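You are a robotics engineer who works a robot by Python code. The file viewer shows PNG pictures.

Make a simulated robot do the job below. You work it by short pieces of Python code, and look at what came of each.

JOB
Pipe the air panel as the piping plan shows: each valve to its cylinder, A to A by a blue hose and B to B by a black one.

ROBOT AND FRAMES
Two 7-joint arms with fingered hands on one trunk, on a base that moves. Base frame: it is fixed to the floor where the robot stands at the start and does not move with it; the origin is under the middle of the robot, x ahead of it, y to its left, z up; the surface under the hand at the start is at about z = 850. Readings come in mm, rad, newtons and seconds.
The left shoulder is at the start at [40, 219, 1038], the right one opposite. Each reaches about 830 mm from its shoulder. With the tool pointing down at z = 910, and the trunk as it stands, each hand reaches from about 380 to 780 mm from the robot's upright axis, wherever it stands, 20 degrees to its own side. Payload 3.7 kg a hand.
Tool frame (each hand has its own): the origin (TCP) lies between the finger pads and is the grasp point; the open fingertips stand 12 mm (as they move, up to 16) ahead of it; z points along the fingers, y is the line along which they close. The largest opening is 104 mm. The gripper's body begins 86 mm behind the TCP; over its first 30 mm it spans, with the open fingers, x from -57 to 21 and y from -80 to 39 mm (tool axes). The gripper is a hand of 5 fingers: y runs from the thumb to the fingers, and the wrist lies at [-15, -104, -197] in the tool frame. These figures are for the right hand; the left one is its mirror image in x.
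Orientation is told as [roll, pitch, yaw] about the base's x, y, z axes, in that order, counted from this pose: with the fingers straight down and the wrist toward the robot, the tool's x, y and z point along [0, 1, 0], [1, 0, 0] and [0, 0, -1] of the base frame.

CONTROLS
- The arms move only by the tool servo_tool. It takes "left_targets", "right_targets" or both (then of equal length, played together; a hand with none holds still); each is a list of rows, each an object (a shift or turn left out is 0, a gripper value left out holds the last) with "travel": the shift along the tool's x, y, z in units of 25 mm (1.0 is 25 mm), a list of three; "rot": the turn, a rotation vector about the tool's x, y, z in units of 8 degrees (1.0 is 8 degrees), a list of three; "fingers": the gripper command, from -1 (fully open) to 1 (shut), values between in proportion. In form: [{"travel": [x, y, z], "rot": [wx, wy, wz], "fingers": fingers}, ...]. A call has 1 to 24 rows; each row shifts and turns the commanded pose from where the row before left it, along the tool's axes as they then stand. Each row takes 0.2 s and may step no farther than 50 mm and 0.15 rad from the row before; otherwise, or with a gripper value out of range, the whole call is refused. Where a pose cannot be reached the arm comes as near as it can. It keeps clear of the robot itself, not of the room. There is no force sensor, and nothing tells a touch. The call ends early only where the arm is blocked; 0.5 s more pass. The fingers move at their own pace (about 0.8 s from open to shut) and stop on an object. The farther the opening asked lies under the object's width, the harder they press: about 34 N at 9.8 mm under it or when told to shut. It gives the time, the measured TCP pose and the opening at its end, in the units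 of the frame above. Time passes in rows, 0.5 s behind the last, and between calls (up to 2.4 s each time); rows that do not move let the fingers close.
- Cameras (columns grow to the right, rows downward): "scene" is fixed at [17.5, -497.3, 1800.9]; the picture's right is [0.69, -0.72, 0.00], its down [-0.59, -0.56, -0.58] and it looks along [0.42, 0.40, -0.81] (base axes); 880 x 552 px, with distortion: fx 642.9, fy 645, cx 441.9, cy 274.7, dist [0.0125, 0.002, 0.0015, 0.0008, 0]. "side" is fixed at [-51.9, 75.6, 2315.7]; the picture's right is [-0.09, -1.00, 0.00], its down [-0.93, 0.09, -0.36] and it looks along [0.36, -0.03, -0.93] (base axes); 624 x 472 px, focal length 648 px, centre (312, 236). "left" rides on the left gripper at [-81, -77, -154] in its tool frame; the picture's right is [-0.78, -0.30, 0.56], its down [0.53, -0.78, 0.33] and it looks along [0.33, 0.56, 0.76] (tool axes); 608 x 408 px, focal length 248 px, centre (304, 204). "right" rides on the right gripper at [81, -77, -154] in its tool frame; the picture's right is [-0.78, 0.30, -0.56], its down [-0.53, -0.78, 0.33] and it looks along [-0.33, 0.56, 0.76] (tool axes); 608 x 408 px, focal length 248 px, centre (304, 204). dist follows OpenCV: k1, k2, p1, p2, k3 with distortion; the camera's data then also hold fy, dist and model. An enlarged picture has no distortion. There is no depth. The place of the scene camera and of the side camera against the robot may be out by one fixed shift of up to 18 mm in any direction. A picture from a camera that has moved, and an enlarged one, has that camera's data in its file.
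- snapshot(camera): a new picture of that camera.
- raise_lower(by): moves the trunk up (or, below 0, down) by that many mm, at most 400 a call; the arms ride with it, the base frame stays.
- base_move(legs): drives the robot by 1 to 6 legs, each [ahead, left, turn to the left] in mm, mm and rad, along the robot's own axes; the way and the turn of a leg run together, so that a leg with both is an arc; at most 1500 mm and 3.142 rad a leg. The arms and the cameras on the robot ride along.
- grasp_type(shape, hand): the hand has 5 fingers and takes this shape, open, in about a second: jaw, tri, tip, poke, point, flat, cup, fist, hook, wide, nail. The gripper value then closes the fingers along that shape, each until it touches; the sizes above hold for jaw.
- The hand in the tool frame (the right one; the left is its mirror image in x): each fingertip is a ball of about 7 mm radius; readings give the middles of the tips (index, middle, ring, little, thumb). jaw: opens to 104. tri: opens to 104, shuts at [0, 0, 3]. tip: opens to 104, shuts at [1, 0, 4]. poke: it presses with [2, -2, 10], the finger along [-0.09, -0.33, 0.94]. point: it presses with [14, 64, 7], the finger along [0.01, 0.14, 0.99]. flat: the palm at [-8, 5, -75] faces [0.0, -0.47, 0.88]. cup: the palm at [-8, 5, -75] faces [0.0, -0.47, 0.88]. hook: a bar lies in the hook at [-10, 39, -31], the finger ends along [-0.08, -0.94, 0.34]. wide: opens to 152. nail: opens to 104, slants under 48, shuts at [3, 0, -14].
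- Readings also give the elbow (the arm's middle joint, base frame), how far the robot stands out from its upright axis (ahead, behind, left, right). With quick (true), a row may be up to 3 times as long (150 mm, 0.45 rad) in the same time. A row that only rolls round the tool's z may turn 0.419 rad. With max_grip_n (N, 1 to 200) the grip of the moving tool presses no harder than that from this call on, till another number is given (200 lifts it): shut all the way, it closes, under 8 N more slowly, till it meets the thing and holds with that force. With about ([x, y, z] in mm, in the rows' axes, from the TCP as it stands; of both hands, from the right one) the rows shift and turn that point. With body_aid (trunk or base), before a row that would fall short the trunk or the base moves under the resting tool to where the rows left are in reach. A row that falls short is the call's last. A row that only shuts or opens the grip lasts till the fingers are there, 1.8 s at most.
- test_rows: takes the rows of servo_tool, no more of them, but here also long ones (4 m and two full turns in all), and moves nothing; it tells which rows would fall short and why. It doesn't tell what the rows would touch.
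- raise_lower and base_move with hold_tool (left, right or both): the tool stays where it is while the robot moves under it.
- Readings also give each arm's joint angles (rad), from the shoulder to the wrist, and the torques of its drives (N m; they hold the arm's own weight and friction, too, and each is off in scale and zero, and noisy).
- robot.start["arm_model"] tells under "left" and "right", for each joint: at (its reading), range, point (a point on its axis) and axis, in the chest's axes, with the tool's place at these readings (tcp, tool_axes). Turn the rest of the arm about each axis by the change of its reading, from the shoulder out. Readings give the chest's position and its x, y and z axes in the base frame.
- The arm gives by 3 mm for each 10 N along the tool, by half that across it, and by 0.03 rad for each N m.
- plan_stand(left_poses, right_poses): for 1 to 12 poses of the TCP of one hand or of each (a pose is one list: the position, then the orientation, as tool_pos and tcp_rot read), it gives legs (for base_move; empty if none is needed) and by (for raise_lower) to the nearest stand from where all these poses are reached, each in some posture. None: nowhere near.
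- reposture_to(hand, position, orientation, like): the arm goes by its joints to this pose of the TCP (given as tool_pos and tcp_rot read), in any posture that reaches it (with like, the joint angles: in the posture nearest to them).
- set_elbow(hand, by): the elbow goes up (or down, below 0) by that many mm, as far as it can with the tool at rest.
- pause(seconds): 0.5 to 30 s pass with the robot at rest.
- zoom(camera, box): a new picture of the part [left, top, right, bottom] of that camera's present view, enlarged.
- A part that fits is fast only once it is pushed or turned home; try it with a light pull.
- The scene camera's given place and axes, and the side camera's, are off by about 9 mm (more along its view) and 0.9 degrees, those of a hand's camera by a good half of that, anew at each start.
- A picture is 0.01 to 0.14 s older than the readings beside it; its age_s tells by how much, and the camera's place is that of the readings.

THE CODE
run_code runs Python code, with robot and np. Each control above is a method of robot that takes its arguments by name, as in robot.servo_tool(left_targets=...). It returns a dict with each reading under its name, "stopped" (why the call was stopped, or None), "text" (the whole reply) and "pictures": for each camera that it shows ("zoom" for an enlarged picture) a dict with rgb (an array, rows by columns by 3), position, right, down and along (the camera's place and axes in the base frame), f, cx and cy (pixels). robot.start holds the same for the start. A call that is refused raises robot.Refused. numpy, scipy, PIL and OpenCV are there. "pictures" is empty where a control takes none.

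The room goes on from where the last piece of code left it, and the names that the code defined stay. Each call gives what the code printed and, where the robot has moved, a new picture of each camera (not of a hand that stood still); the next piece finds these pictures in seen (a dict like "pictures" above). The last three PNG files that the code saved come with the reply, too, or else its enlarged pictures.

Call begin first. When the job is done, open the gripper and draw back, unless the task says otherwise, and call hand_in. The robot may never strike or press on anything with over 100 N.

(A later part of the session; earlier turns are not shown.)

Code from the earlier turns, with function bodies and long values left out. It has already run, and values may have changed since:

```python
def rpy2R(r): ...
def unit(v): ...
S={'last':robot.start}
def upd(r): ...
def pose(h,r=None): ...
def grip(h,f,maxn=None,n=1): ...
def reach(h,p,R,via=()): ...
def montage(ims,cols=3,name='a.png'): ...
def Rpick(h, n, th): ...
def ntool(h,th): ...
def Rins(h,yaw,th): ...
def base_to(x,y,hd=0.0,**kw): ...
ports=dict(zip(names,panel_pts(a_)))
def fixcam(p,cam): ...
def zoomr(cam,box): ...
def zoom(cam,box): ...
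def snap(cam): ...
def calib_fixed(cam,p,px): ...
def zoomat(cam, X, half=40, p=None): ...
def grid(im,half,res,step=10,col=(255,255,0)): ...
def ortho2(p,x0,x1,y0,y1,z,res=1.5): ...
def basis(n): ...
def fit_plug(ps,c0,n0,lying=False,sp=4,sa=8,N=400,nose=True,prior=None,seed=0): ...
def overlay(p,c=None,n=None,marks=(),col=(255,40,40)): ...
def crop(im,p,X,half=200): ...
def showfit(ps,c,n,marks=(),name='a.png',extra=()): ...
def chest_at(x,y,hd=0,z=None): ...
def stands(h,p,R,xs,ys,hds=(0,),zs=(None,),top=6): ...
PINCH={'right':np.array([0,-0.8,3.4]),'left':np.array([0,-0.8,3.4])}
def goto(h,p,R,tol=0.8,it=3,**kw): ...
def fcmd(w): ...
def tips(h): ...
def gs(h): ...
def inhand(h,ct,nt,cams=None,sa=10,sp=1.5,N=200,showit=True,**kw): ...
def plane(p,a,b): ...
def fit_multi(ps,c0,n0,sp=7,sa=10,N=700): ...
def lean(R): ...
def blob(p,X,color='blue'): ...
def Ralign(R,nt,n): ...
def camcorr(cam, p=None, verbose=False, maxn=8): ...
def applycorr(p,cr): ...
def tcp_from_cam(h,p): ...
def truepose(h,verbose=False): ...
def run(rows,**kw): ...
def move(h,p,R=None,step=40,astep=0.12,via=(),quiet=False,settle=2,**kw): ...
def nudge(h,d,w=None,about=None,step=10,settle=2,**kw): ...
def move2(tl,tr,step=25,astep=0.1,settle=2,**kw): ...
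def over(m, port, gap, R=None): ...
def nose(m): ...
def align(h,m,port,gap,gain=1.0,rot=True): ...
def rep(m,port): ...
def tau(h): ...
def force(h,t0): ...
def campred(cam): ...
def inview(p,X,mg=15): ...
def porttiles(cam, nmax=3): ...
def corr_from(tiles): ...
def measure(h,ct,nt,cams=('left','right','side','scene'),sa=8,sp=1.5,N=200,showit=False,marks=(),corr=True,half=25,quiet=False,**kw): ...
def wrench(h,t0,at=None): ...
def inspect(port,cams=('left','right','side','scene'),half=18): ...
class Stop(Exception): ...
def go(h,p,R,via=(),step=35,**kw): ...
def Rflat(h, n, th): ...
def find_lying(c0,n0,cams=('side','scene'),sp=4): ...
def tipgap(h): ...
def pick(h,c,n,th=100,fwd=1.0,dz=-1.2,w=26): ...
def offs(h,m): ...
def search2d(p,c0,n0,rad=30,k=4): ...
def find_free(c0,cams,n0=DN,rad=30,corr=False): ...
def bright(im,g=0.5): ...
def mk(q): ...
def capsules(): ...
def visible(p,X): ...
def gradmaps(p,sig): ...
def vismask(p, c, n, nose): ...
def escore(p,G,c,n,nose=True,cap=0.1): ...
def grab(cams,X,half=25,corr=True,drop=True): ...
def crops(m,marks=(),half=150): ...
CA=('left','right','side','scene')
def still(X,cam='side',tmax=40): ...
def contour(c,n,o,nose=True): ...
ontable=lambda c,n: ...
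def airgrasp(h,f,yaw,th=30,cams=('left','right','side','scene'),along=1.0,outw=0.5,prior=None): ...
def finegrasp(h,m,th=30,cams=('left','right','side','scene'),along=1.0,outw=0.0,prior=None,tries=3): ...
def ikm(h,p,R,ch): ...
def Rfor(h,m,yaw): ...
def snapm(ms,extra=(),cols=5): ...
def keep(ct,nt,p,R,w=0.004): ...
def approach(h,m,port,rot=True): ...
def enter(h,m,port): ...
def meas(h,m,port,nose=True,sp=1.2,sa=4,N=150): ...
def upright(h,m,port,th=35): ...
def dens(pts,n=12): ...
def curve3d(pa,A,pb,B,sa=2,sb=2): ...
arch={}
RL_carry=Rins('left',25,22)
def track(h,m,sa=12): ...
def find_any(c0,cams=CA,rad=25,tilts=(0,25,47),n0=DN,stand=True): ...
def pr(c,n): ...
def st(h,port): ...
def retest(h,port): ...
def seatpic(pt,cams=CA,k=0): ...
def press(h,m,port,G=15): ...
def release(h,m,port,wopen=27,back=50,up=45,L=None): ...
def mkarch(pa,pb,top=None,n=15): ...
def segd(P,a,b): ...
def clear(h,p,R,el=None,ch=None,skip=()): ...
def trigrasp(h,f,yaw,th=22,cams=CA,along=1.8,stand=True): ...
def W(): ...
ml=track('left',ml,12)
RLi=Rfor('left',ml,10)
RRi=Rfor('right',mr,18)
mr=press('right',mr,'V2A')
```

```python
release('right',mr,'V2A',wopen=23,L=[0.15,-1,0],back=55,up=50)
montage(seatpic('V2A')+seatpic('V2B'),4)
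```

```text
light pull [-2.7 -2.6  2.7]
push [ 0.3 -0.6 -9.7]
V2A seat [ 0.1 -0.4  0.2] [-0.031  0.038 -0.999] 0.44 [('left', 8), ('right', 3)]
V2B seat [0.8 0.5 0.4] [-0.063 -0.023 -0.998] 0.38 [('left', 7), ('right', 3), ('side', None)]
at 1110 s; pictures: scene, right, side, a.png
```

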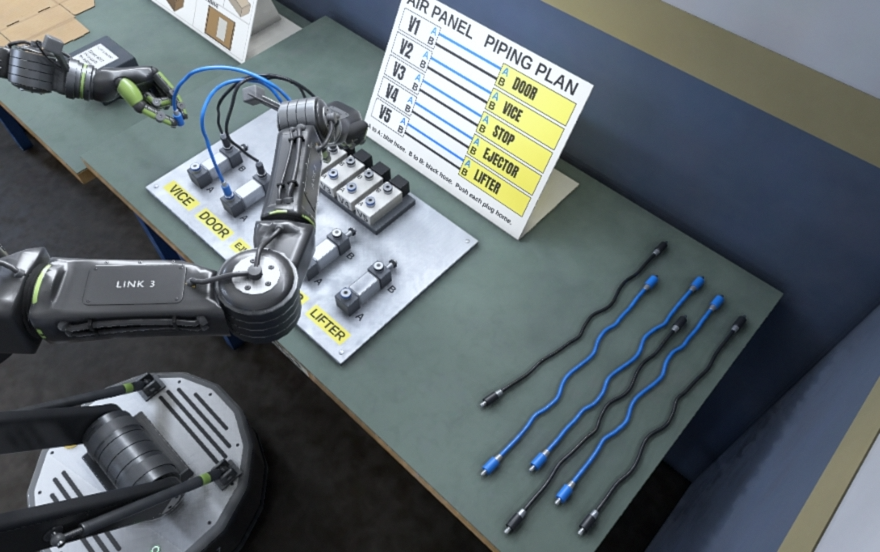

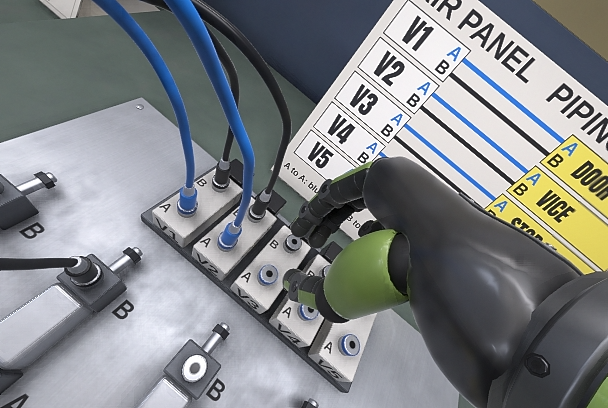

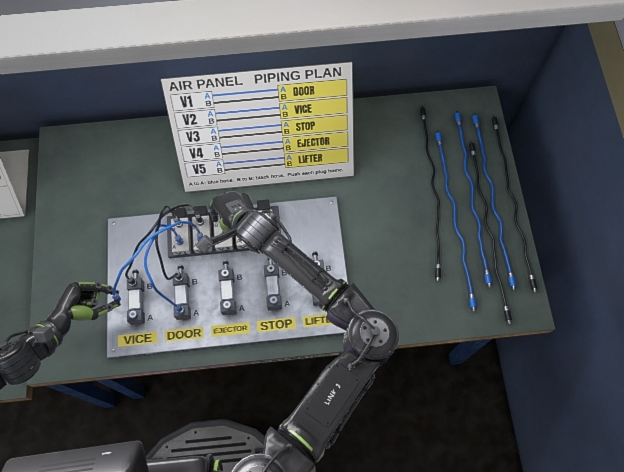

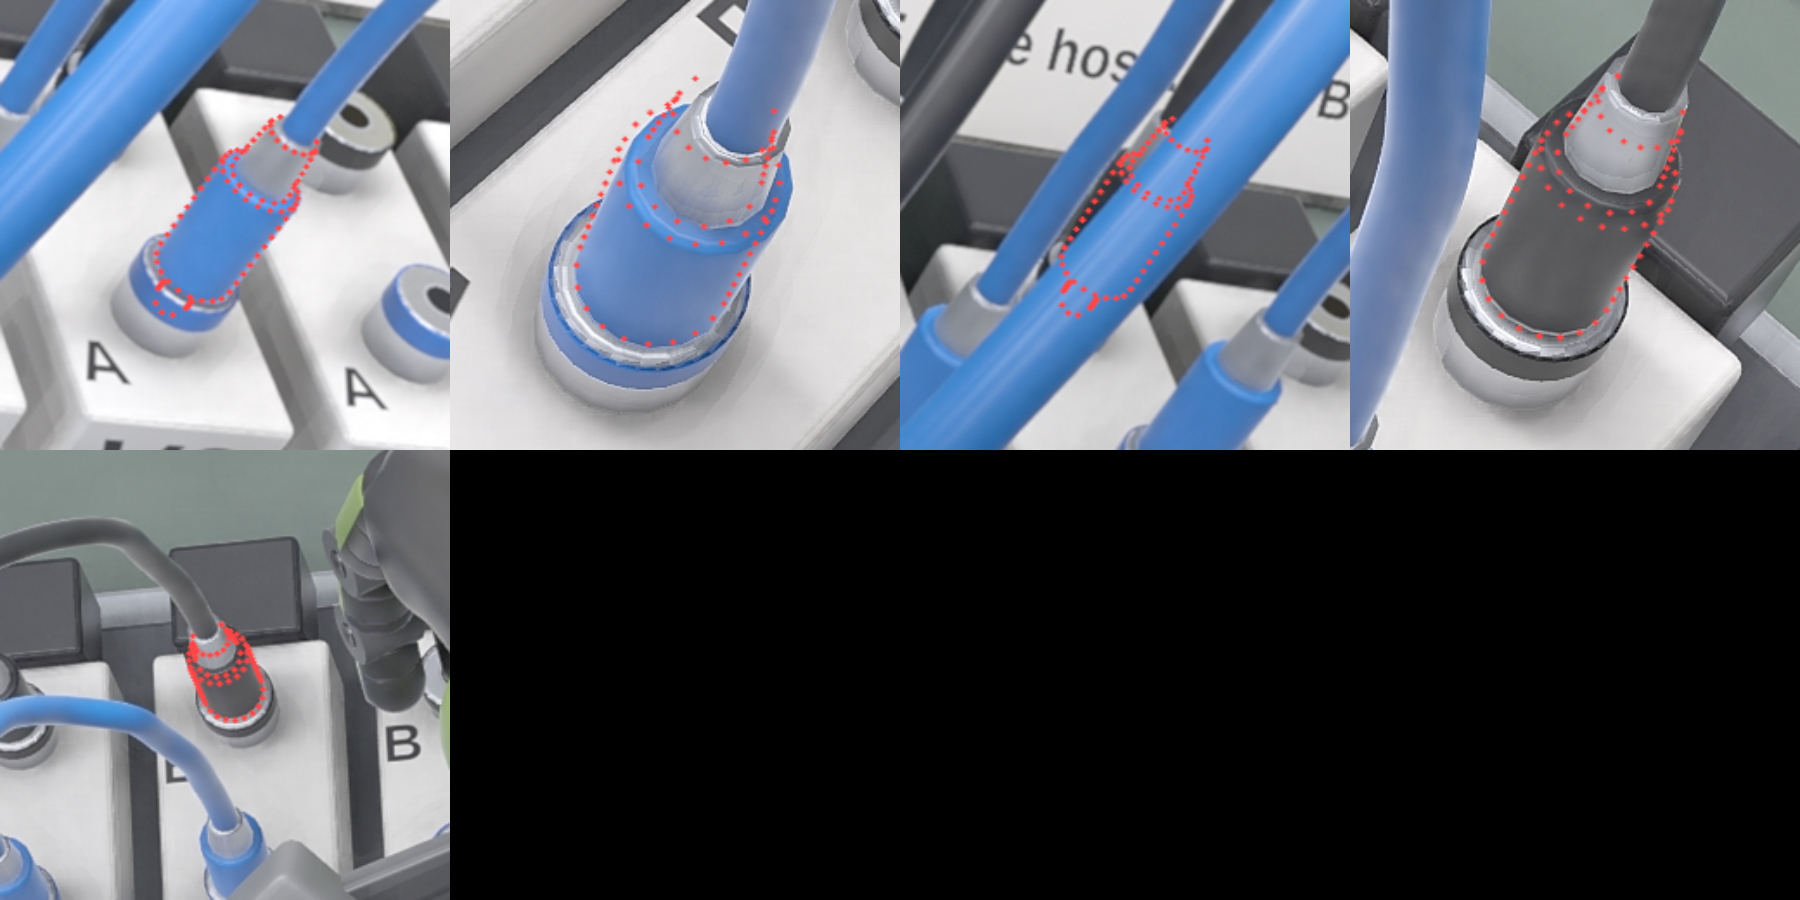

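```python
p,R=pose('right'); Ro=Rins('right',35,35)
print(clear('right',np.array([290,255,990.]),Ro)[0])
go('right',np.array([290,255,990.]),Ro,via=[(np.array([420,200,1000.]),Rins('right',25,25))],step=22)
ml=measure('left',ml['ct'],ml['nt'],cams=CA,sp=1.5,sa=8,N=300)
RLi=Rfor('left',ml,10); go('left',ports['VICEA']+[0,0,45]-RLi@ml['ct'],RLi,step=12)
ml=measure('left',ml['ct'],ml['nt'],cams=CA,sp=1.5,sa=5,N=300); offs('left',ml)
snapm([ml])
```

```text
[(55, 'index', 'V1B'), (60, 'middle', 'V1B'), (64, 'index', 'V1A'), (70, 'middle', 'V1A')]
t 1112.9 c [ 336.2  449.  1009.6] n [-0.049  0.062 -0.997] s [0.45, 0.18, 0.42, 0.36] np [7, 0] ct [-1.6  1.   3.9] th 60.0 ny -0.06
t 1114.6 c [330.4 445.6 949.7] n [-0.03  -0.022 -0.999] s [0.45, 0.42, 0.39] np [6, 1] ct [-2.   1.4  4.4] th 59.0 ny -0.10
   plug vs pinch: along -0.3 outward 1.6 gap 21.9 w 6.8
at 1115 s; pictures: scene, right, left, side, a.png
```

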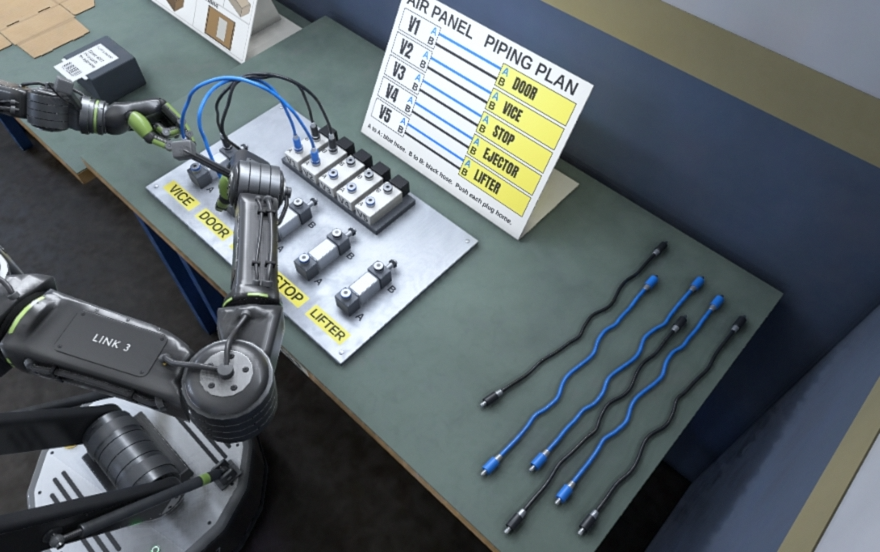

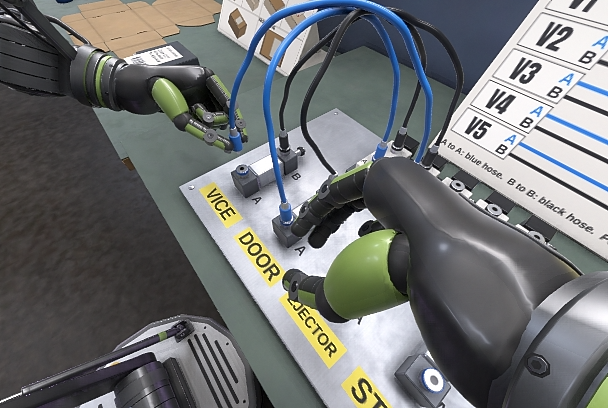

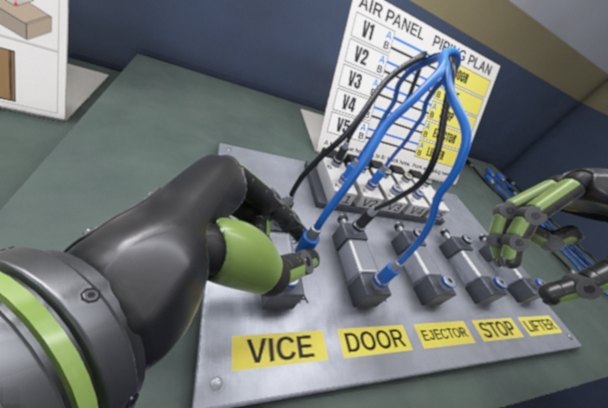

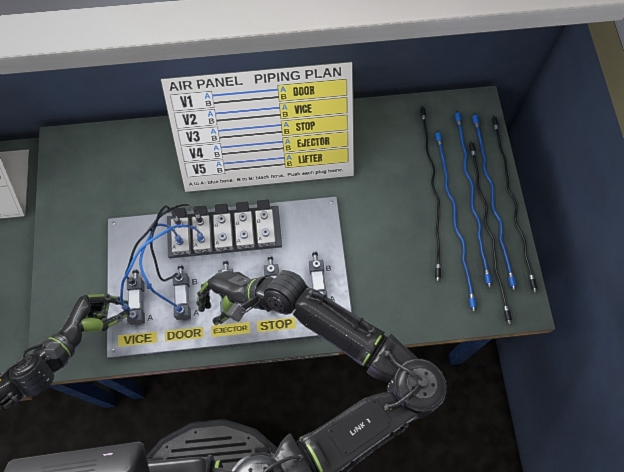

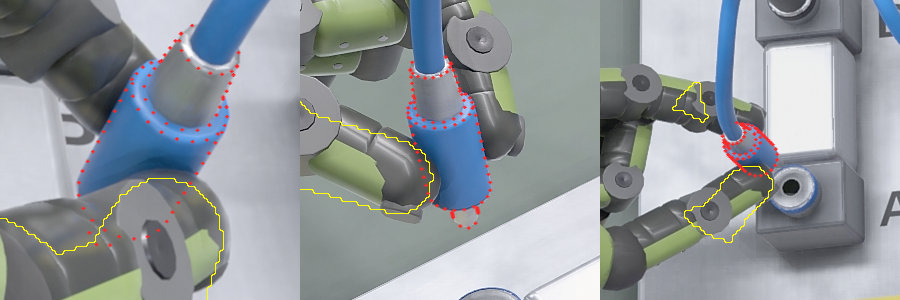

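```python
ml=approach('left',ml,'VICEA'); ml=enter('left',ml,'VICEA'); ml=press('left',ml,'VICEA',G=25); snapm([ml]); gs('left')
```

```text
nose [-1.  -1.8  6.4] tilt 0.6 th 59 ct [-2.1  1.5  4.4] s [0.44, 0.46, 0.33] hz 26.6
 nose [1.1 0.7 3.3] tilt 0.2 th 59 ct [-1.6  1.6  5. ] s [0.43, 0.46, 0.35] hz 24.2
 nose [-0.6 -0.3  3.6] tilt 1.0 th 60 ct [-2.6  0.8  3. ] s [0.45, 0.48, 0.19] hz 22.9
 nose [-1.   0.1 -2.6] tilt 0.9 th 58 ct [-3.7  1.2  2.5] s [0.45, 0.48, 0.2] hz 15.3
  F [ 2.4 -1.2 -4. ]
 nose [ 0.6 -0.2 -4.9] tilt 1.8 th 58 ct [-2.9  2.7  4.5] s [0.42, 0.45, 0.37] hz 14.5
  F [ 1.5 -1.5 -7.9] w 5.7
 nose [ 0.7 -0.3 -9.4] tilt 0.2 th 60 ct [-3.4  2.7  3.9] s [0.44, 0.44, 0.4] hz 9.4
  F [ 1.9 -2.  -7.5] w 5.8
 nose [-0.6  0.  -8.9] tilt 0.7 th 59 ct [-4.4  2.   2.5] s [0.43, 0.47, 0.27] hz 8.3
  F [  1.6  -2.6 -11.7] w 6.3
 nose [-0.6  0.4 -8.9] tilt 0.4 th 60 ct [-5.6  2.   2.3] s [0.43, 0.46, 0.29] hz 7.2
  F [  2.6  -4.6 -14.3] w 6.3
 nose [-0.1  0.4 -8.9] tilt 0.7 th 59 ct [-7.   2.4  2.4] s [0.42, 0.47, 0.3] hz 6.0
  F [  1.   -2.4 -15.1] w 6.8
 nose [-0.2  0.1 -8.7] tilt 0.4 th 60 ct [-8.4  2.7  1.5] s [0.42, 0.44, 0.32] hz 4.5
  F [  0.6  -2.2 -15.6] w 7.0
w 7.0 tips [-1.1, 11.3, 3.8] [-5.6, -9.6, 2.3] pos [324.7, 447.9, 908.3]
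at 1126 s; pictures: scene, left, side, a.png
```

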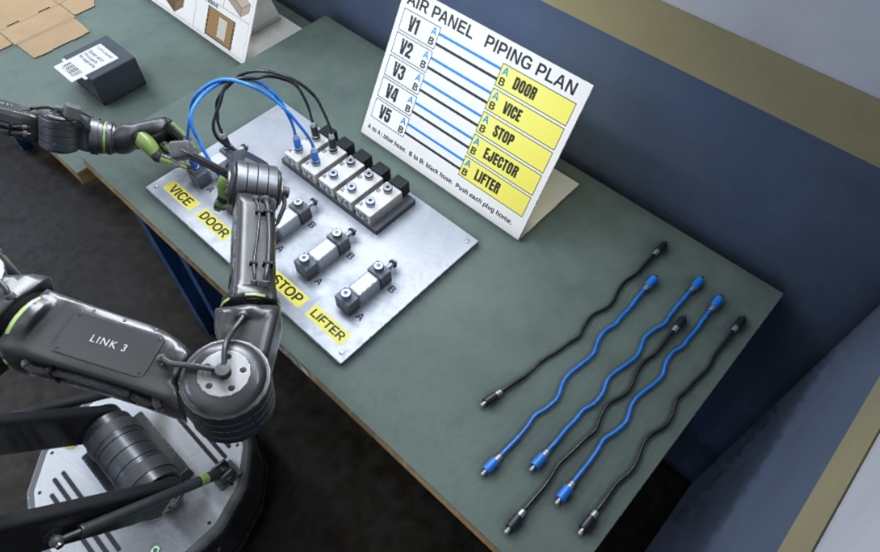

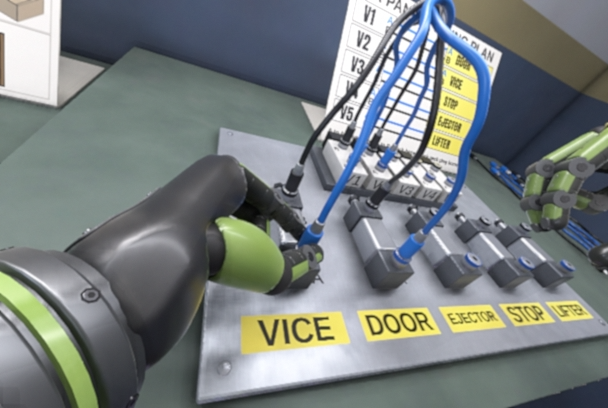

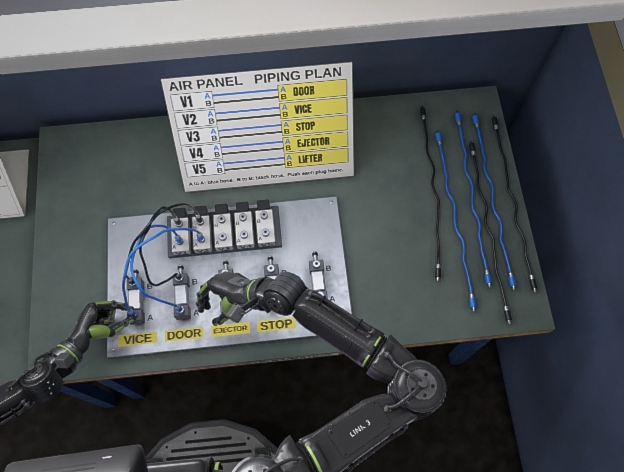

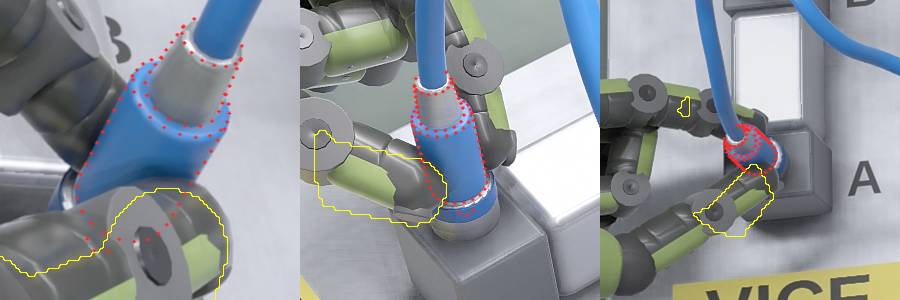

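```python
release('left',ml,'VICEA')
montage(seatpic('VICEA')+seatpic('VICEB')+seatpic('DOORA'),4)
```

```text
light pull [ 3.4 -4.5 -3.5]
push [  0.3  -2.4 -11.7]
VICEA seat [ 0.1 -0.1 -0.7] [-0.012 -0.004 -1.   ] 0.42 [('left', 6), ('right', 0), ('side', None)]
VICEB seat [-0.7  0.2 -0.4] [ 0.026 -0.022 -0.999] 0.41 [('left', 6), ('right', 1), ('side', None), ('scene', None)]
DOORA seat [-0.2  0.8  0.3] [ 0.008 -0.059 -0.998] 0.4 [('left', 6), ('right', 1), ('side', None)]
at 1132 s; pictures: scene, left, side, a.png
```

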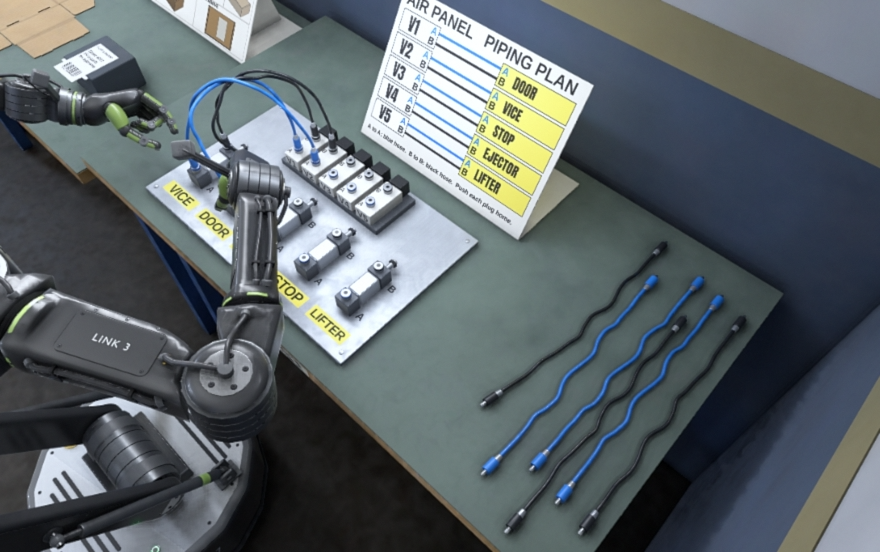

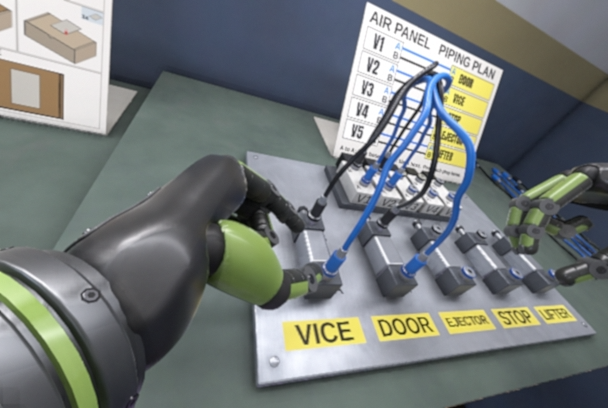

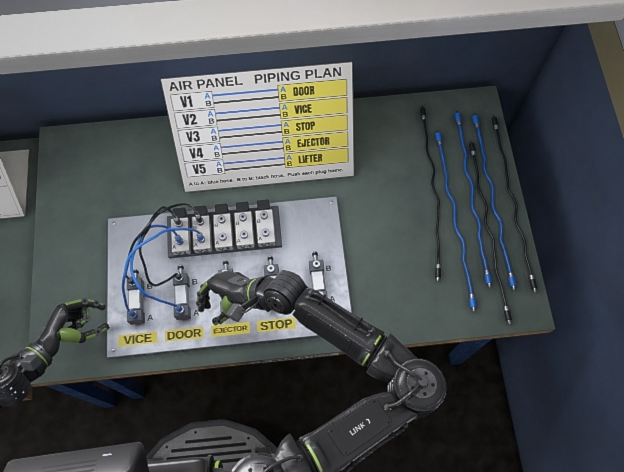

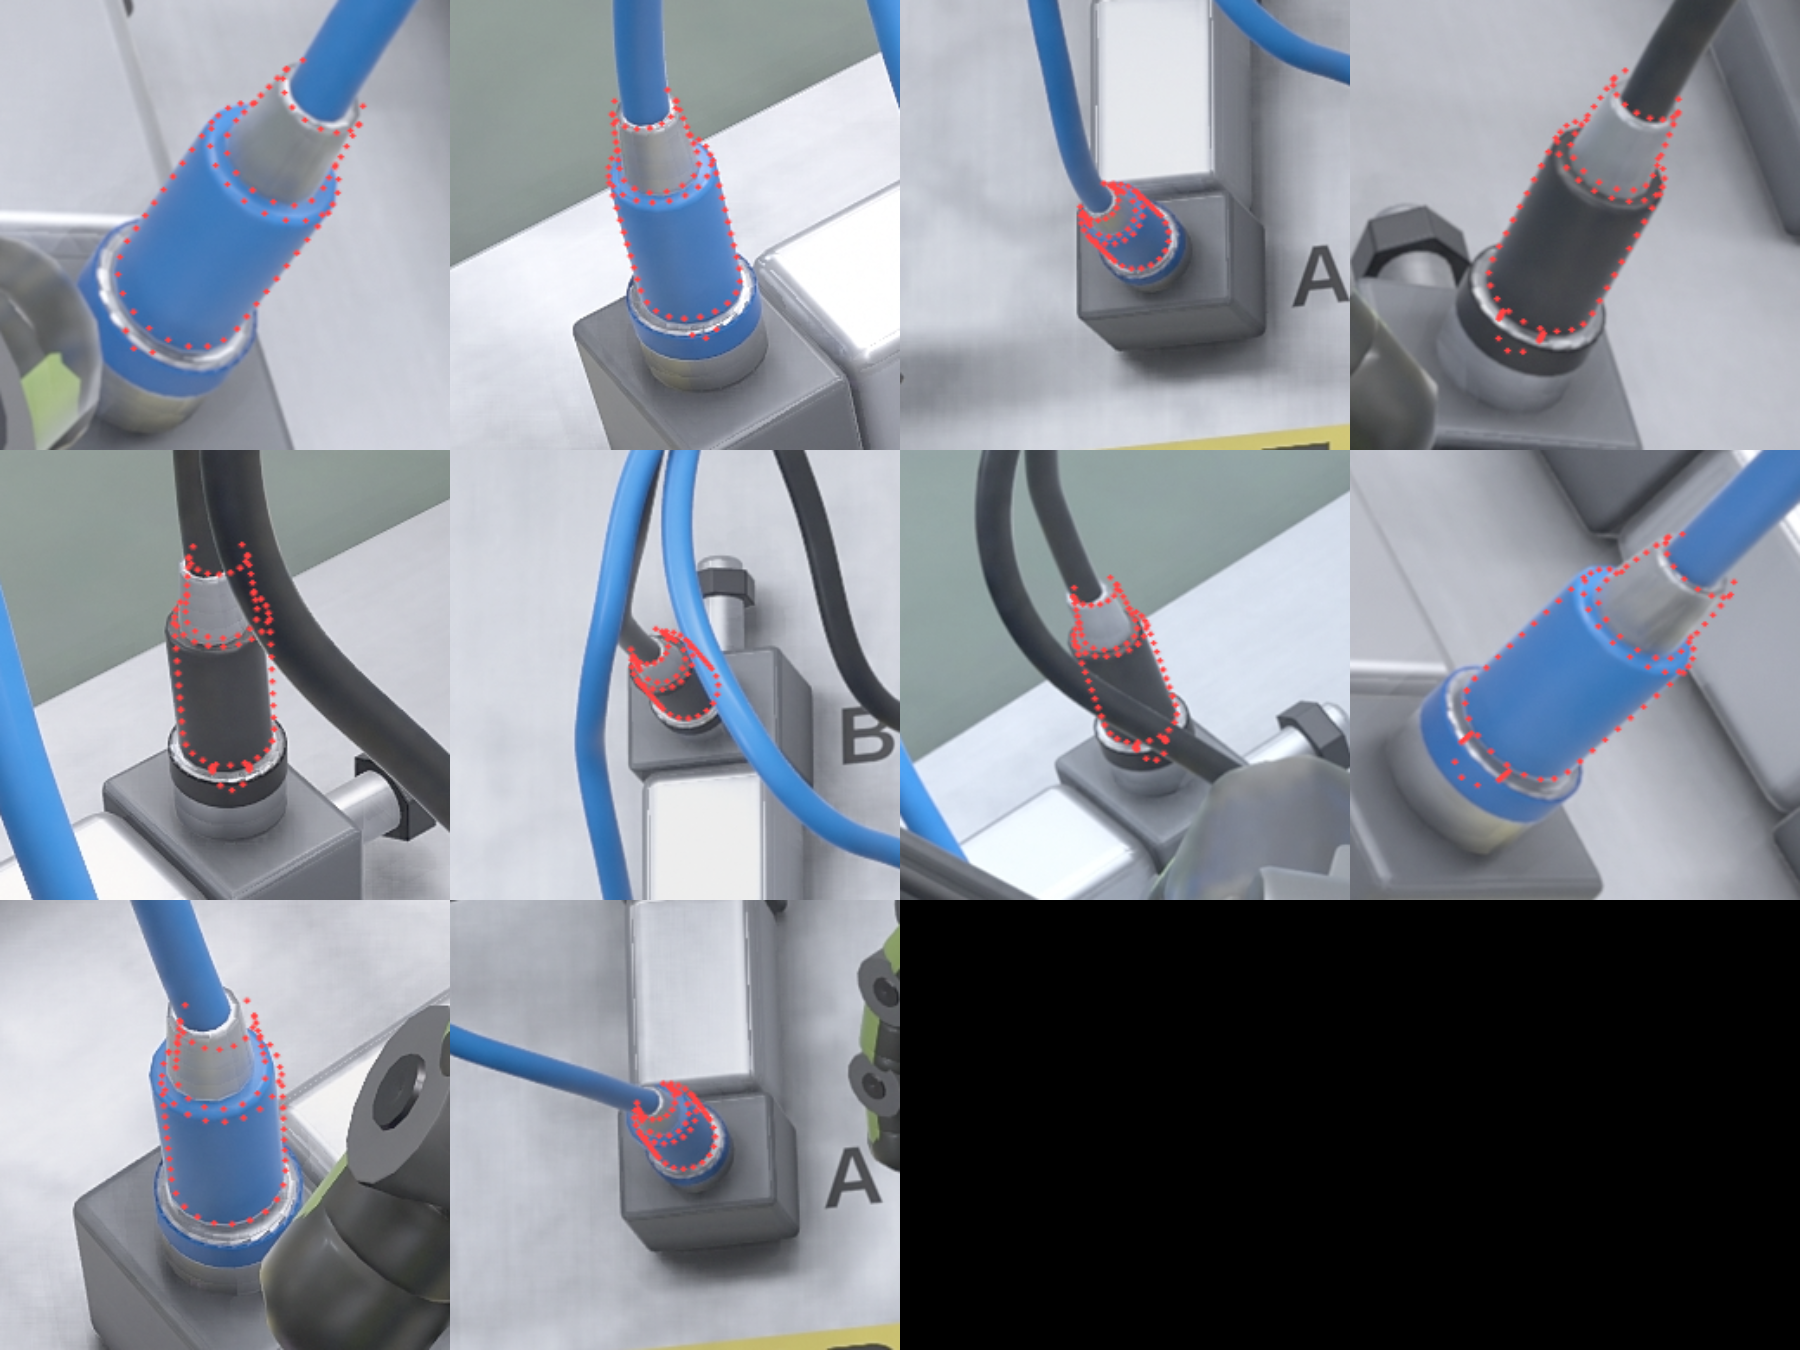

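```python
arch['V2A']=mkarch('V2A','VICEA',1085)
for k in('V1A','V1B'): arch[k][:,1]+=np.clip((arch[k][:,2]-940)/160,0,1)*20
arch0=dict(arch)
pairs={'V3A':'STOPA','V3B':'STOPB','V4A':'EJECTORA','V4B':'EJECTORB','V5A':'LIFTERA','V5B':'LIFTERB'}
def scan(h,port,other,th,yaws):
    out=[]
    for yw in yaws:
        R=Rins(h,yw,th); p=ports[port]+[0,0,11]-R@np.array([0,1,4.]); Wr=p+R@np.array([-15 if h=='right' else 15,-104,-197.])
        el=Wr+unit(R@np.array([0,-1,-0.3])*[1,1,0])*280+[0,0,20]
        c=clear(h,p,R,el=el)[0][0]
        d=unit((ports[other]-ports[port])*[1,1,0]); ix=unit(R[:,0]*[1,1,0])*(1 if h=='right' else -1); fy=unit(R[:,1]*[1,1,0])
        out.append('%d:%d%s(%d)'%(yw,c[0],c[1][:3],np.degrees(np.arctan2(d@fy,d@ix))))
    return ' '.join(out)
for order in(['V3A','V3B','V4A','V4B','V5A','V5B'],['V3B','V3A','V4B','V4A','V5B','V5A']):
    arch=dict(arch0); print('=====',order)
    for v in order:
        c=pairs[v]
        for th in(13,38): print(v,'R',th,scan('right',v,c,th,range(-40,101,20)))
        print('  ',c,'L 13',scan('left',c,v,13,range(-20,121,20)))
        arch[v]=mkarch(v,c,1095)
arch=dict(arch0)
```

```text
===== ['V3A', 'V3B', 'V4A', 'V4B', 'V5A', 'V5B']
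V3A R 13 -40:-8cam(-163) -20:9cam(-143) 0:36cam(-123) 20:26ind(-103) 40:14ind(-83) 60:12ind(-63) 80:2ind(-43) 100:-4ind(-23)
V3A R 38 -40:32thu(-163) -20:39thu(-143) 0:38ind(-123) 20:31ind(-103) 40:25ind(-83) 60:12ind(-63) 80:2mid(-43) 100:-2knu(-23)
   STOPA L 13 -20:118pal(143) 0:123knu(123) 20:123knu(103) 40:133knu(83) 60:149knu(63) 80:155mid(43) 100:159ind(23) 120:166ind(3)
V3B R 13 -40:-28wri(-169) -20:-40wri(-149) 0:-28for(-129) 20:2sta(-109) 40:-9cam(-89) 60:-5cam(-69) 80:2ind(-49) 100:-4ind(-29)
V3B R 38 -40:-9for(-169) -20:-46for(-149) 0:-9cam(-129) 20:14cam(-109) 40:24thu(-89) 60:20ind(-69) 80:12ind(-49) 100:1ind(-29)
   STOPB L 13 -20:1wri(149) 0:-13wri(129) 20:-28wri(109) 40:-27wri(89) 60:-19pal(69) 80:-17pal(49) 100:-8knu(29) 120:-10knu(9)
V4A R 13 -40:-22wri(-113) -20:-39wri(-93) 0:-36wri(-73) 20:-10wri(-53) 40:-19cam(-33) 60:7cam(-13) 80:1ind(6) 100:-6knu(26)
V4A R 38 -40:-38wri(-113) -20:-23cam(-93) 0:0cam(-73) 20:10cam(-53) 40:25ind(-33) 60:11ind(-13) 80:1mid(6) 100:-6knu(26)
   EJECTORA L 13 -20:25pal(93) 0:24knu(73) 20:28knu(53) 40:34knu(33) 60:13cam(13) 80:-9cam(-6) 100:-25cam(-26) 120:-16cam(-46)
V4B R 13 -40:-45wri(-110) -20:-42wri(-90) 0:-16wri(-70) 20:-16cam(-50) 40:-19cam(-30) 60:1cam(-10) 80:1ind(9) 100:-5ind(29)
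V4B R 38 -40:-48for(-110) -20:-14cam(-90) 0:-9cam(-70) 20:16thu(-50) 40:24thu(-30) 60:20ind(-10) 80:12ind(9) 100:1ind(29)
   EJECTORB L 13 -20:1wri(90) 0:7wri(70) 20:-13wri(50) 40:-29wri(30) 60:-23wri(10) 80:-24pal(-9) 100:-43wri(-29) 120:-20cam(-49)
V5A R 13 -40:-37wri(-165) -20:-22cam(-145) 0:-22cam(-125) 20:-3cam(-105) 40:13ind(-85) 60:11ind(-65) 80:2ind(-45) 100:-4ind(-25)
V5A R 38 -40:-8cam(-165) -20:15cam(-145) 0:31thu(-125) 20:31ind(-105) 40:25ind(-85) 60:12ind(-65) 80:2mid(-45) 100:-4knu(-25)
   LIFTERA L 13 -20:22pal(145) 0:28pal(125) 20:19knu(105) 40:27knu(85) 60:45knu(65) 80:48mid(45) 100:51ind(25) 120:60ind(5)
V5B R 13 -40:-33wri(-170) -20:-39wri(-150) 0:-29for(-130) 20:-10cam(-110) 40:-8cam(-90) 60:-6cam(-70) 80:1ind(-50) 100:-4ind(-30)
V5B R 38 -40:-15cam(-170) -20:-49for(-150) 0:-10cam(-130) 20:13cam(-110) 40:24thu(-90) 60:20ind(-70) 80:12ind(-50) 100:1ind(-30)
   LIFTERB L 13 -20:0wri(150) 0:-13wri(130) 20:-28wri(110) 40:-26wri(90) 60:-19pal(70) 80:-16pal(50) 100:-8knu(30) 120:-10knu(10)
===== ['V3B', 'V3A', 'V4B', 'V4A', 'V5B', 'V5A']
V3B R 13 -40:-14cam(-169) -20:1cam(-149) 0:22cam(-129) 20:31ind(-109) 40:22ind(-89) 60:13ind(-69) 80:2ind(-49) 100:-4ind(-29)
V3B R 38 -40:29thu(-169) -20:39thu(-149) 0:38ind(-129) 20:31ind(-109) 40:25ind(-89) 60:20ind(-69) 80:12ind(-49) 100:1ind(-29)
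   STOPB L 13 -20:94knu(149) 0:91knu(129) 20:100knu(109) 40:118knu(89) 60:122ind(69) 80:126ind(49) 100:135ind(29) 120:148ind(9)
V3A R 13 -40:-8cam(-163) -20:3ind(-143) 0:-10ind(-123) 20:-40wri(-103) 40:-20wri(-83) 60:-18knu(-63) 80:-16pal(-43) 100:-26pal(-23)
V3A R 38 -40:9pal(-163) -20:-16wri(-143) 0:-34wri(-123) 20:-10ind(-103) 40:-15cam(-83) 60:-10knu(-63) 80:-4knu(-43) 100:-2knu(-23)
   STOPA L 13 -20:16mid(143) 0:20ind(123) 20:26ind(103) 40:39ind(83) 60:48ind(63) 80:56ind(43) 100:63ind(23) 120:46cam(3)
V4B R 13 -40:-45wri(-110) -20:-42wri(-90) 0:-16wri(-70) 20:-16cam(-50) 40:-19cam(-30) 60:1cam(-10) 80:1ind(9) 100:-5ind(29)
V4B R 38 -40:-48for(-110) -20:-14cam(-90) 0:-9cam(-70) 20:19cam(-50) 40:25ind(-30) 60:20ind(-10) 80:12ind(9) 100:1ind(29)
   EJECTORB L 13 -20:1wri(90) 0:14pal(70) 20:3cam(50) 40:-16cam(30) 60:-7sta(10) 80:-16wri(-9) 100:-43wri(-29) 120:-20cam(-49)
V4A R 13 -40:-22wri(-113) -20:-39wri(-93) 0:-36wri(-73) 20:-10wri(-53) 40:-19cam(-33) 60:-20knu(-13) 80:-8knu(6) 100:-14pal(26)
V4A R 38 -40:-38wri(-113) -20:-23cam(-93) 0:0cam(-73) 20:-10ind(-53) 40:-8mid(-33) 60:-10knu(-13) 80:-6knu(6) 100:-6knu(26)
   EJECTORA L 13 -20:16mid(93) 0:20ind(73) 20:27ind(53) 40:34knu(33) 60:13cam(13) 80:-9cam(-6) 100:-25cam(-26) 120:-16cam(-46)
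V5B R 13 -40:-33wri(-170) -20:-23cam(-150) 0:-21cam(-130) 20:-10cam(-110) 40:16cam(-90) 60:13ind(-70) 80:1ind(-50) 100:-4ind(-30)
V5B R 38 -40:-15cam(-170) -20:7cam(-150) 0:34cam(-130) 20:31ind(-110) 40:25ind(-90) 60:20ind(-70) 80:12ind(-50) 100:1ind(-30)
   LIFTERB L 13 -20:3wri(150) 0:24wri(130) 20:19knu(110) 40:26knu(90) 60:42knu(70) 80:48mid(50) 100:51ind(30) 120:60ind(10)
V5A R 13 -40:-37wri(-165) -20:-22cam(-145) 0:-22cam(-125) 20:-37wri(-105) 40:-22wri(-85) 60:-18knu(-65) 80:-16pal(-45) 100:-26pal(-25)
V5A R 38 -40:-8cam(-165) -20:-12wri(-145) 0:-38wri(-125) 20:-10ind(-105) 40:-17cam(-85) 60:-10knu(-65) 80:-4knu(-45) 100:-4knu(-25)
   LIFTERA L 13 -20:16mid(145) 0:20ind(125) 20:19knu(105) 40:27knu(85) 60:45knu(65) 80:48mid(45) 100:51ind(25) 120:47cam(5)
at 1132 s; pictures: none, as the robot has not moved
```

```python
p,R=pose('left'); go('left',np.array([340,560,1200.]),RL_carry,via=[(p+[0,40,100],R)])
upd(robot.grasp_type(shape='tri',hand='left')); grip('left',fcmd(32),maxn=30)
p,R=pose('right'); go('right',np.array([330,120,1060.]),Rins('right',-30,15),via=[(p+[-10,-50,40],R)])
upd(robot.grasp_type(shape='tip',hand='right')); grip('right',fcmd(26),maxn=25)
c,n,ps=find_lying(np.array([298,-326,857.]),np.array([-1.,0,0])); print(c,n)
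stands('right',c,Rpick('right',n,100),[-200,-160,-120],[60,100,140],top=5)
montage([ortho2(snap('side'),200,880,-520,-40,853,res=1.4)],1)
```

```text
[([297.3, -328.7], 0.45), ([297.1, -328.7], 0.46)]
[ 297.19  -328.672  857.   ] [-0.999  0.033  0.   ]
(0.28, -200, 140, 0, None, array([ 0.747,  0.972, -0.844,  1.577,  0.495, -1.724,  2.052]), array([ -20.905, -331.167, 1056.559]))
(0.28, -120, 140, 0, None, array([ 0.557,  1.198, -0.814,  1.898,  0.586, -1.727,  2.231]), array([  -0.776, -367.739, 1085.541]))
(0.27, -160, 140, 0, None, array([ 0.661,  1.086, -0.839,  1.746,  0.546, -1.734,  2.142]), array([ -11.281, -351.407, 1069.047]))
(0.19, -200, 100, 0, None, array([ 0.76 ,  0.909, -0.867,  1.631,  0.471, -1.813,  2.112]), array([  -8.505, -358.454, 1046.725]))
(0.17, -160, 100, 0, None, array([ 0.685,  1.015, -0.867,  1.8  ,  0.52 , -1.833,  2.202]), array([   3.468, -379.096, 1056.413]))
at 1143 s; pictures: scene, right, left, side, a.png
```

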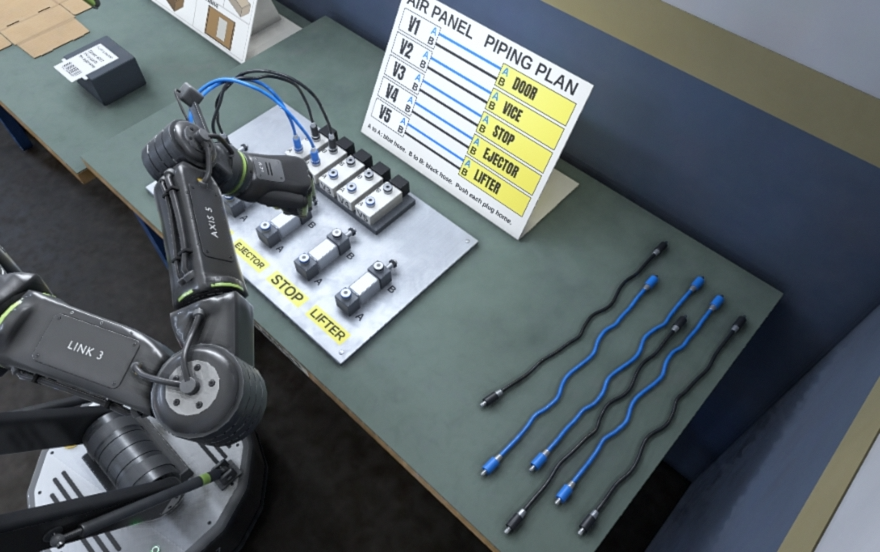

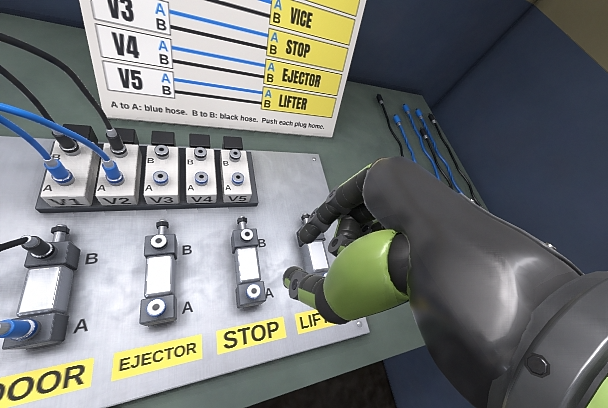

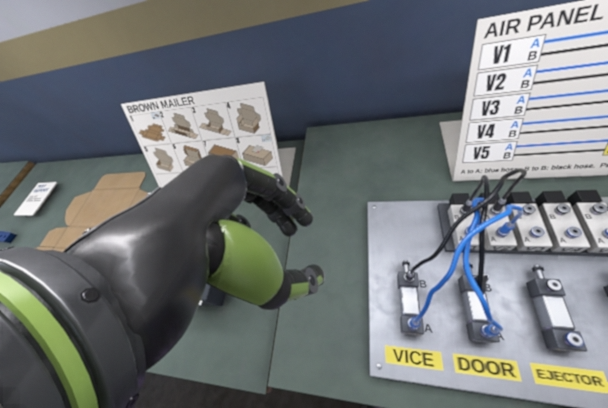

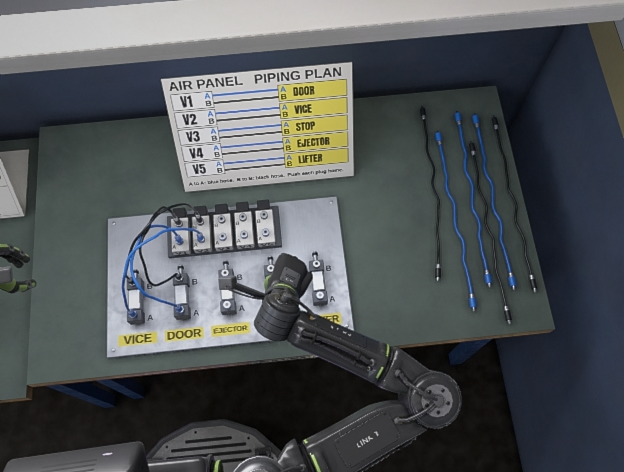

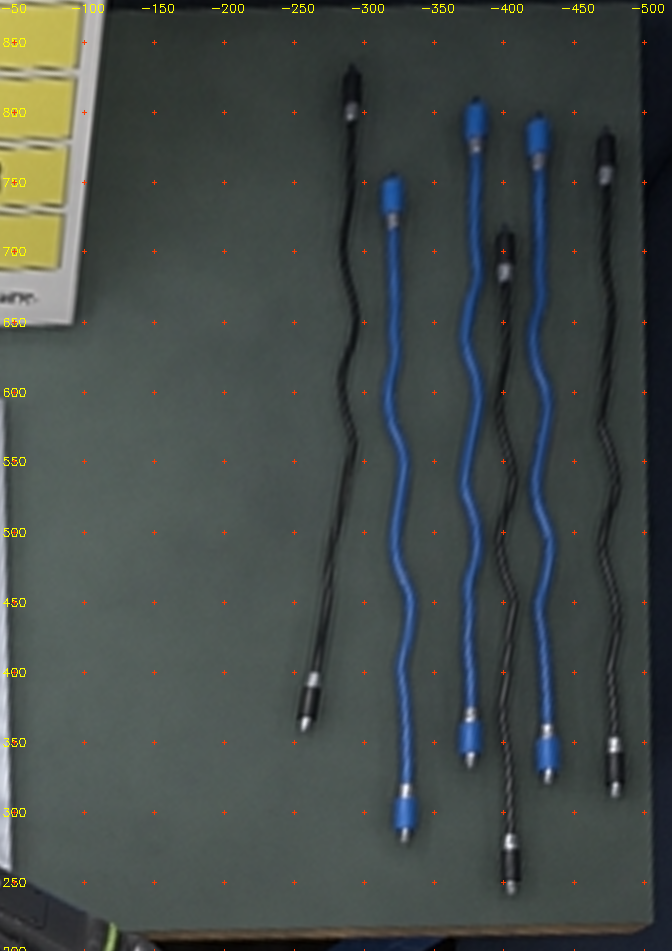

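```python
base_to(-110,130)
def pick_near(c,n):
    R=Rpick('right',n,100)
    go('right',c+[0,0,80],R,via=[(c+[10,40,170],R)]); print('elbow',S['last']['right_elbow'])
    pick('right',c,n,100)
    m=measure('right',PINCH['right'],ntool('right',100),cams=('right','side','scene'),corr=False,sp=2,sa=8,N=300); offs('right',m); return m
mr=pick_near(c,n); snapm([mr])
```

```text
base [-110.4, 122.8, -0.002]
elbow [22.3, -399.4, 1179.1]
[([296.9, -329.0], 0.41)]
goto right err [ 0.915 -0.288 -0.952] [-0.179 -0.196  0.189]
w 25.2 tips [-0.3, 19.1, 2.9] [-0.1, -21.1, 2.7] pos [296.3, -328.6, 860.7]
w 10.4 tips [0.6, 12.2, 5.6] [-0.6, -18.5, 3.5] pos [298.0, -327.2, 863.9]
w 1.1 tips [2.5, 5.1, 3.8] [-2.5, -14.8, 4.6] pos [298.4, -326.6, 862.9]
w 1.1 tips [0.5, 7.4, 4.8] [2.0, -13.7, 4.1] pos [296.4, -330.2, 882.8]
t 1157.0 c [ 296.6 -327.6  879.3] n [-0.973  0.211  0.095] s [0.32] np [0] ct [ 1.  -3.3  4.5] th 105.7 ny -0.18
   plug vs pinch: along 0.2 outward 0.1 gap 21.2 w 1.1
at 1157 s; pictures: scene, right, left, side, a.png
```

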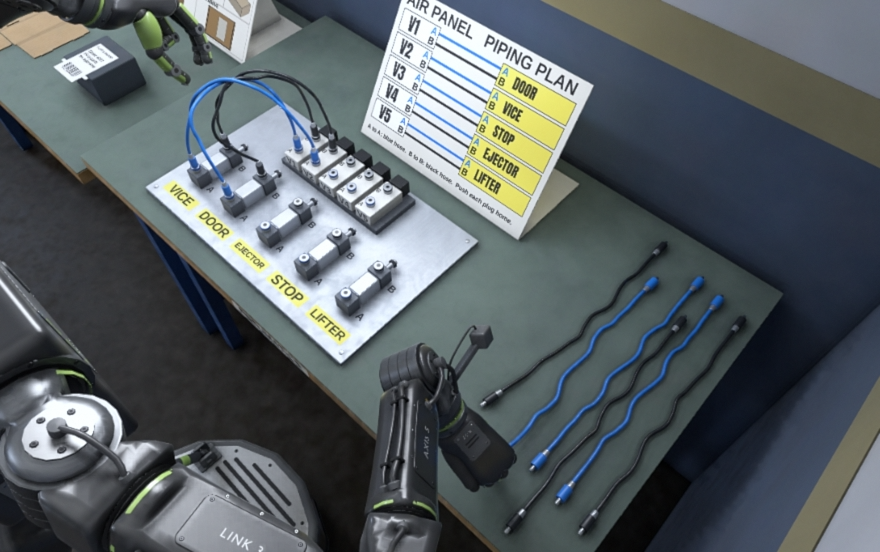

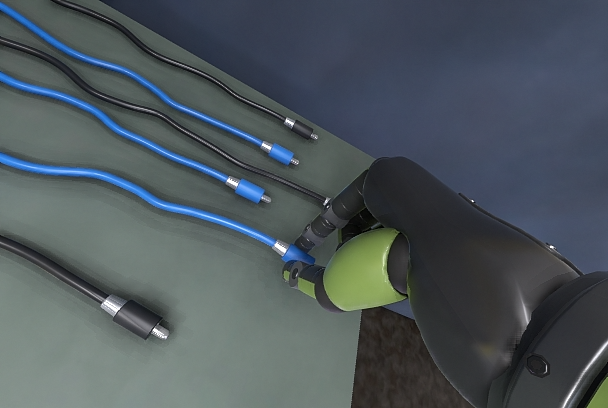

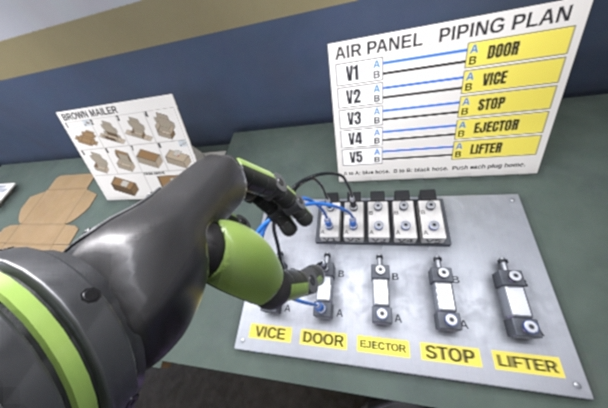

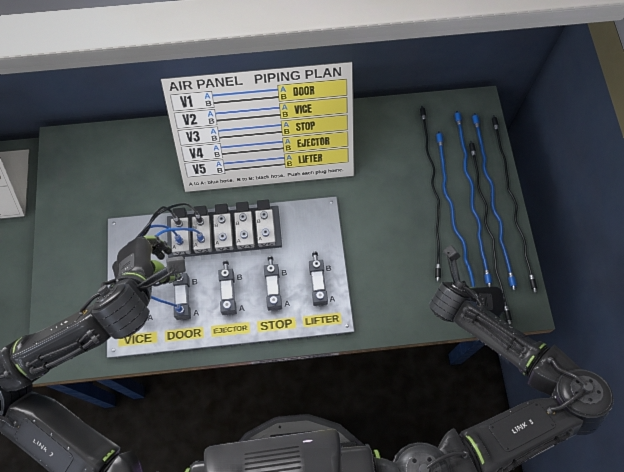

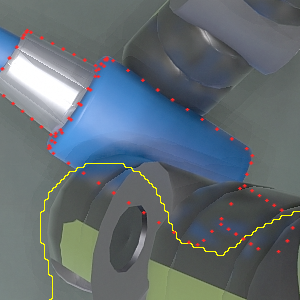

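```python
def hang(lane_y,over=True):
    go('right',np.array([380,lane_y,1050.]),Rins('right',-85,-5),step=25); W()
    go('right',np.array([400,lane_y,1260.]),Rins('right',-80,-8),step=22); print('elbow',S['last']['right_elbow'])
    go('right',np.array([400,lane_y,1322.]),Rins('right',-75,-8),step=6); W(); print('elbow',S['last']['right_elbow'])
    go('right',np.array([430,-200,1322.]),rpy2R([-0.05,0,0]),step=6,astep=0.05); W(); print('elbow',S['last']['right_elbow'])
    go('right',np.array([430,-200,1293.]),rpy2R([-0.05,0,0]),step=4)
hang(-322)
go('left',np.array([385,-30,985.]),RL_carry,via=[(np.array([360,120,1190.]),RL_carry)])
X0=np.array([420,-110,880.])
ims=[zoomat(cn,X0,70)['rgb'] for cn in('left','side','right')]
upd(robot.pause(seconds=0.5))
ims+=[zoomat(cn,X0,70)['rgb'] for cn in('left','side','right')]
montage(ims,3); gs('right')
```

```text
w 30.5 1.8
elbow [127.9, -280.6, 1356.2]
w 30.5 1.8
elbow [128.9, -249.5, 1378.0]
w 30.5 0.3
elbow [104.2, -307.5, 1351.7]
w 0.8 tips [1.5, 7.0, 4.7] [-0.7, -15.4, 4.0] pos [430.6, -201.0, 1293.4]
at 1180 s; pictures: scene, right, left, side, a.png
```

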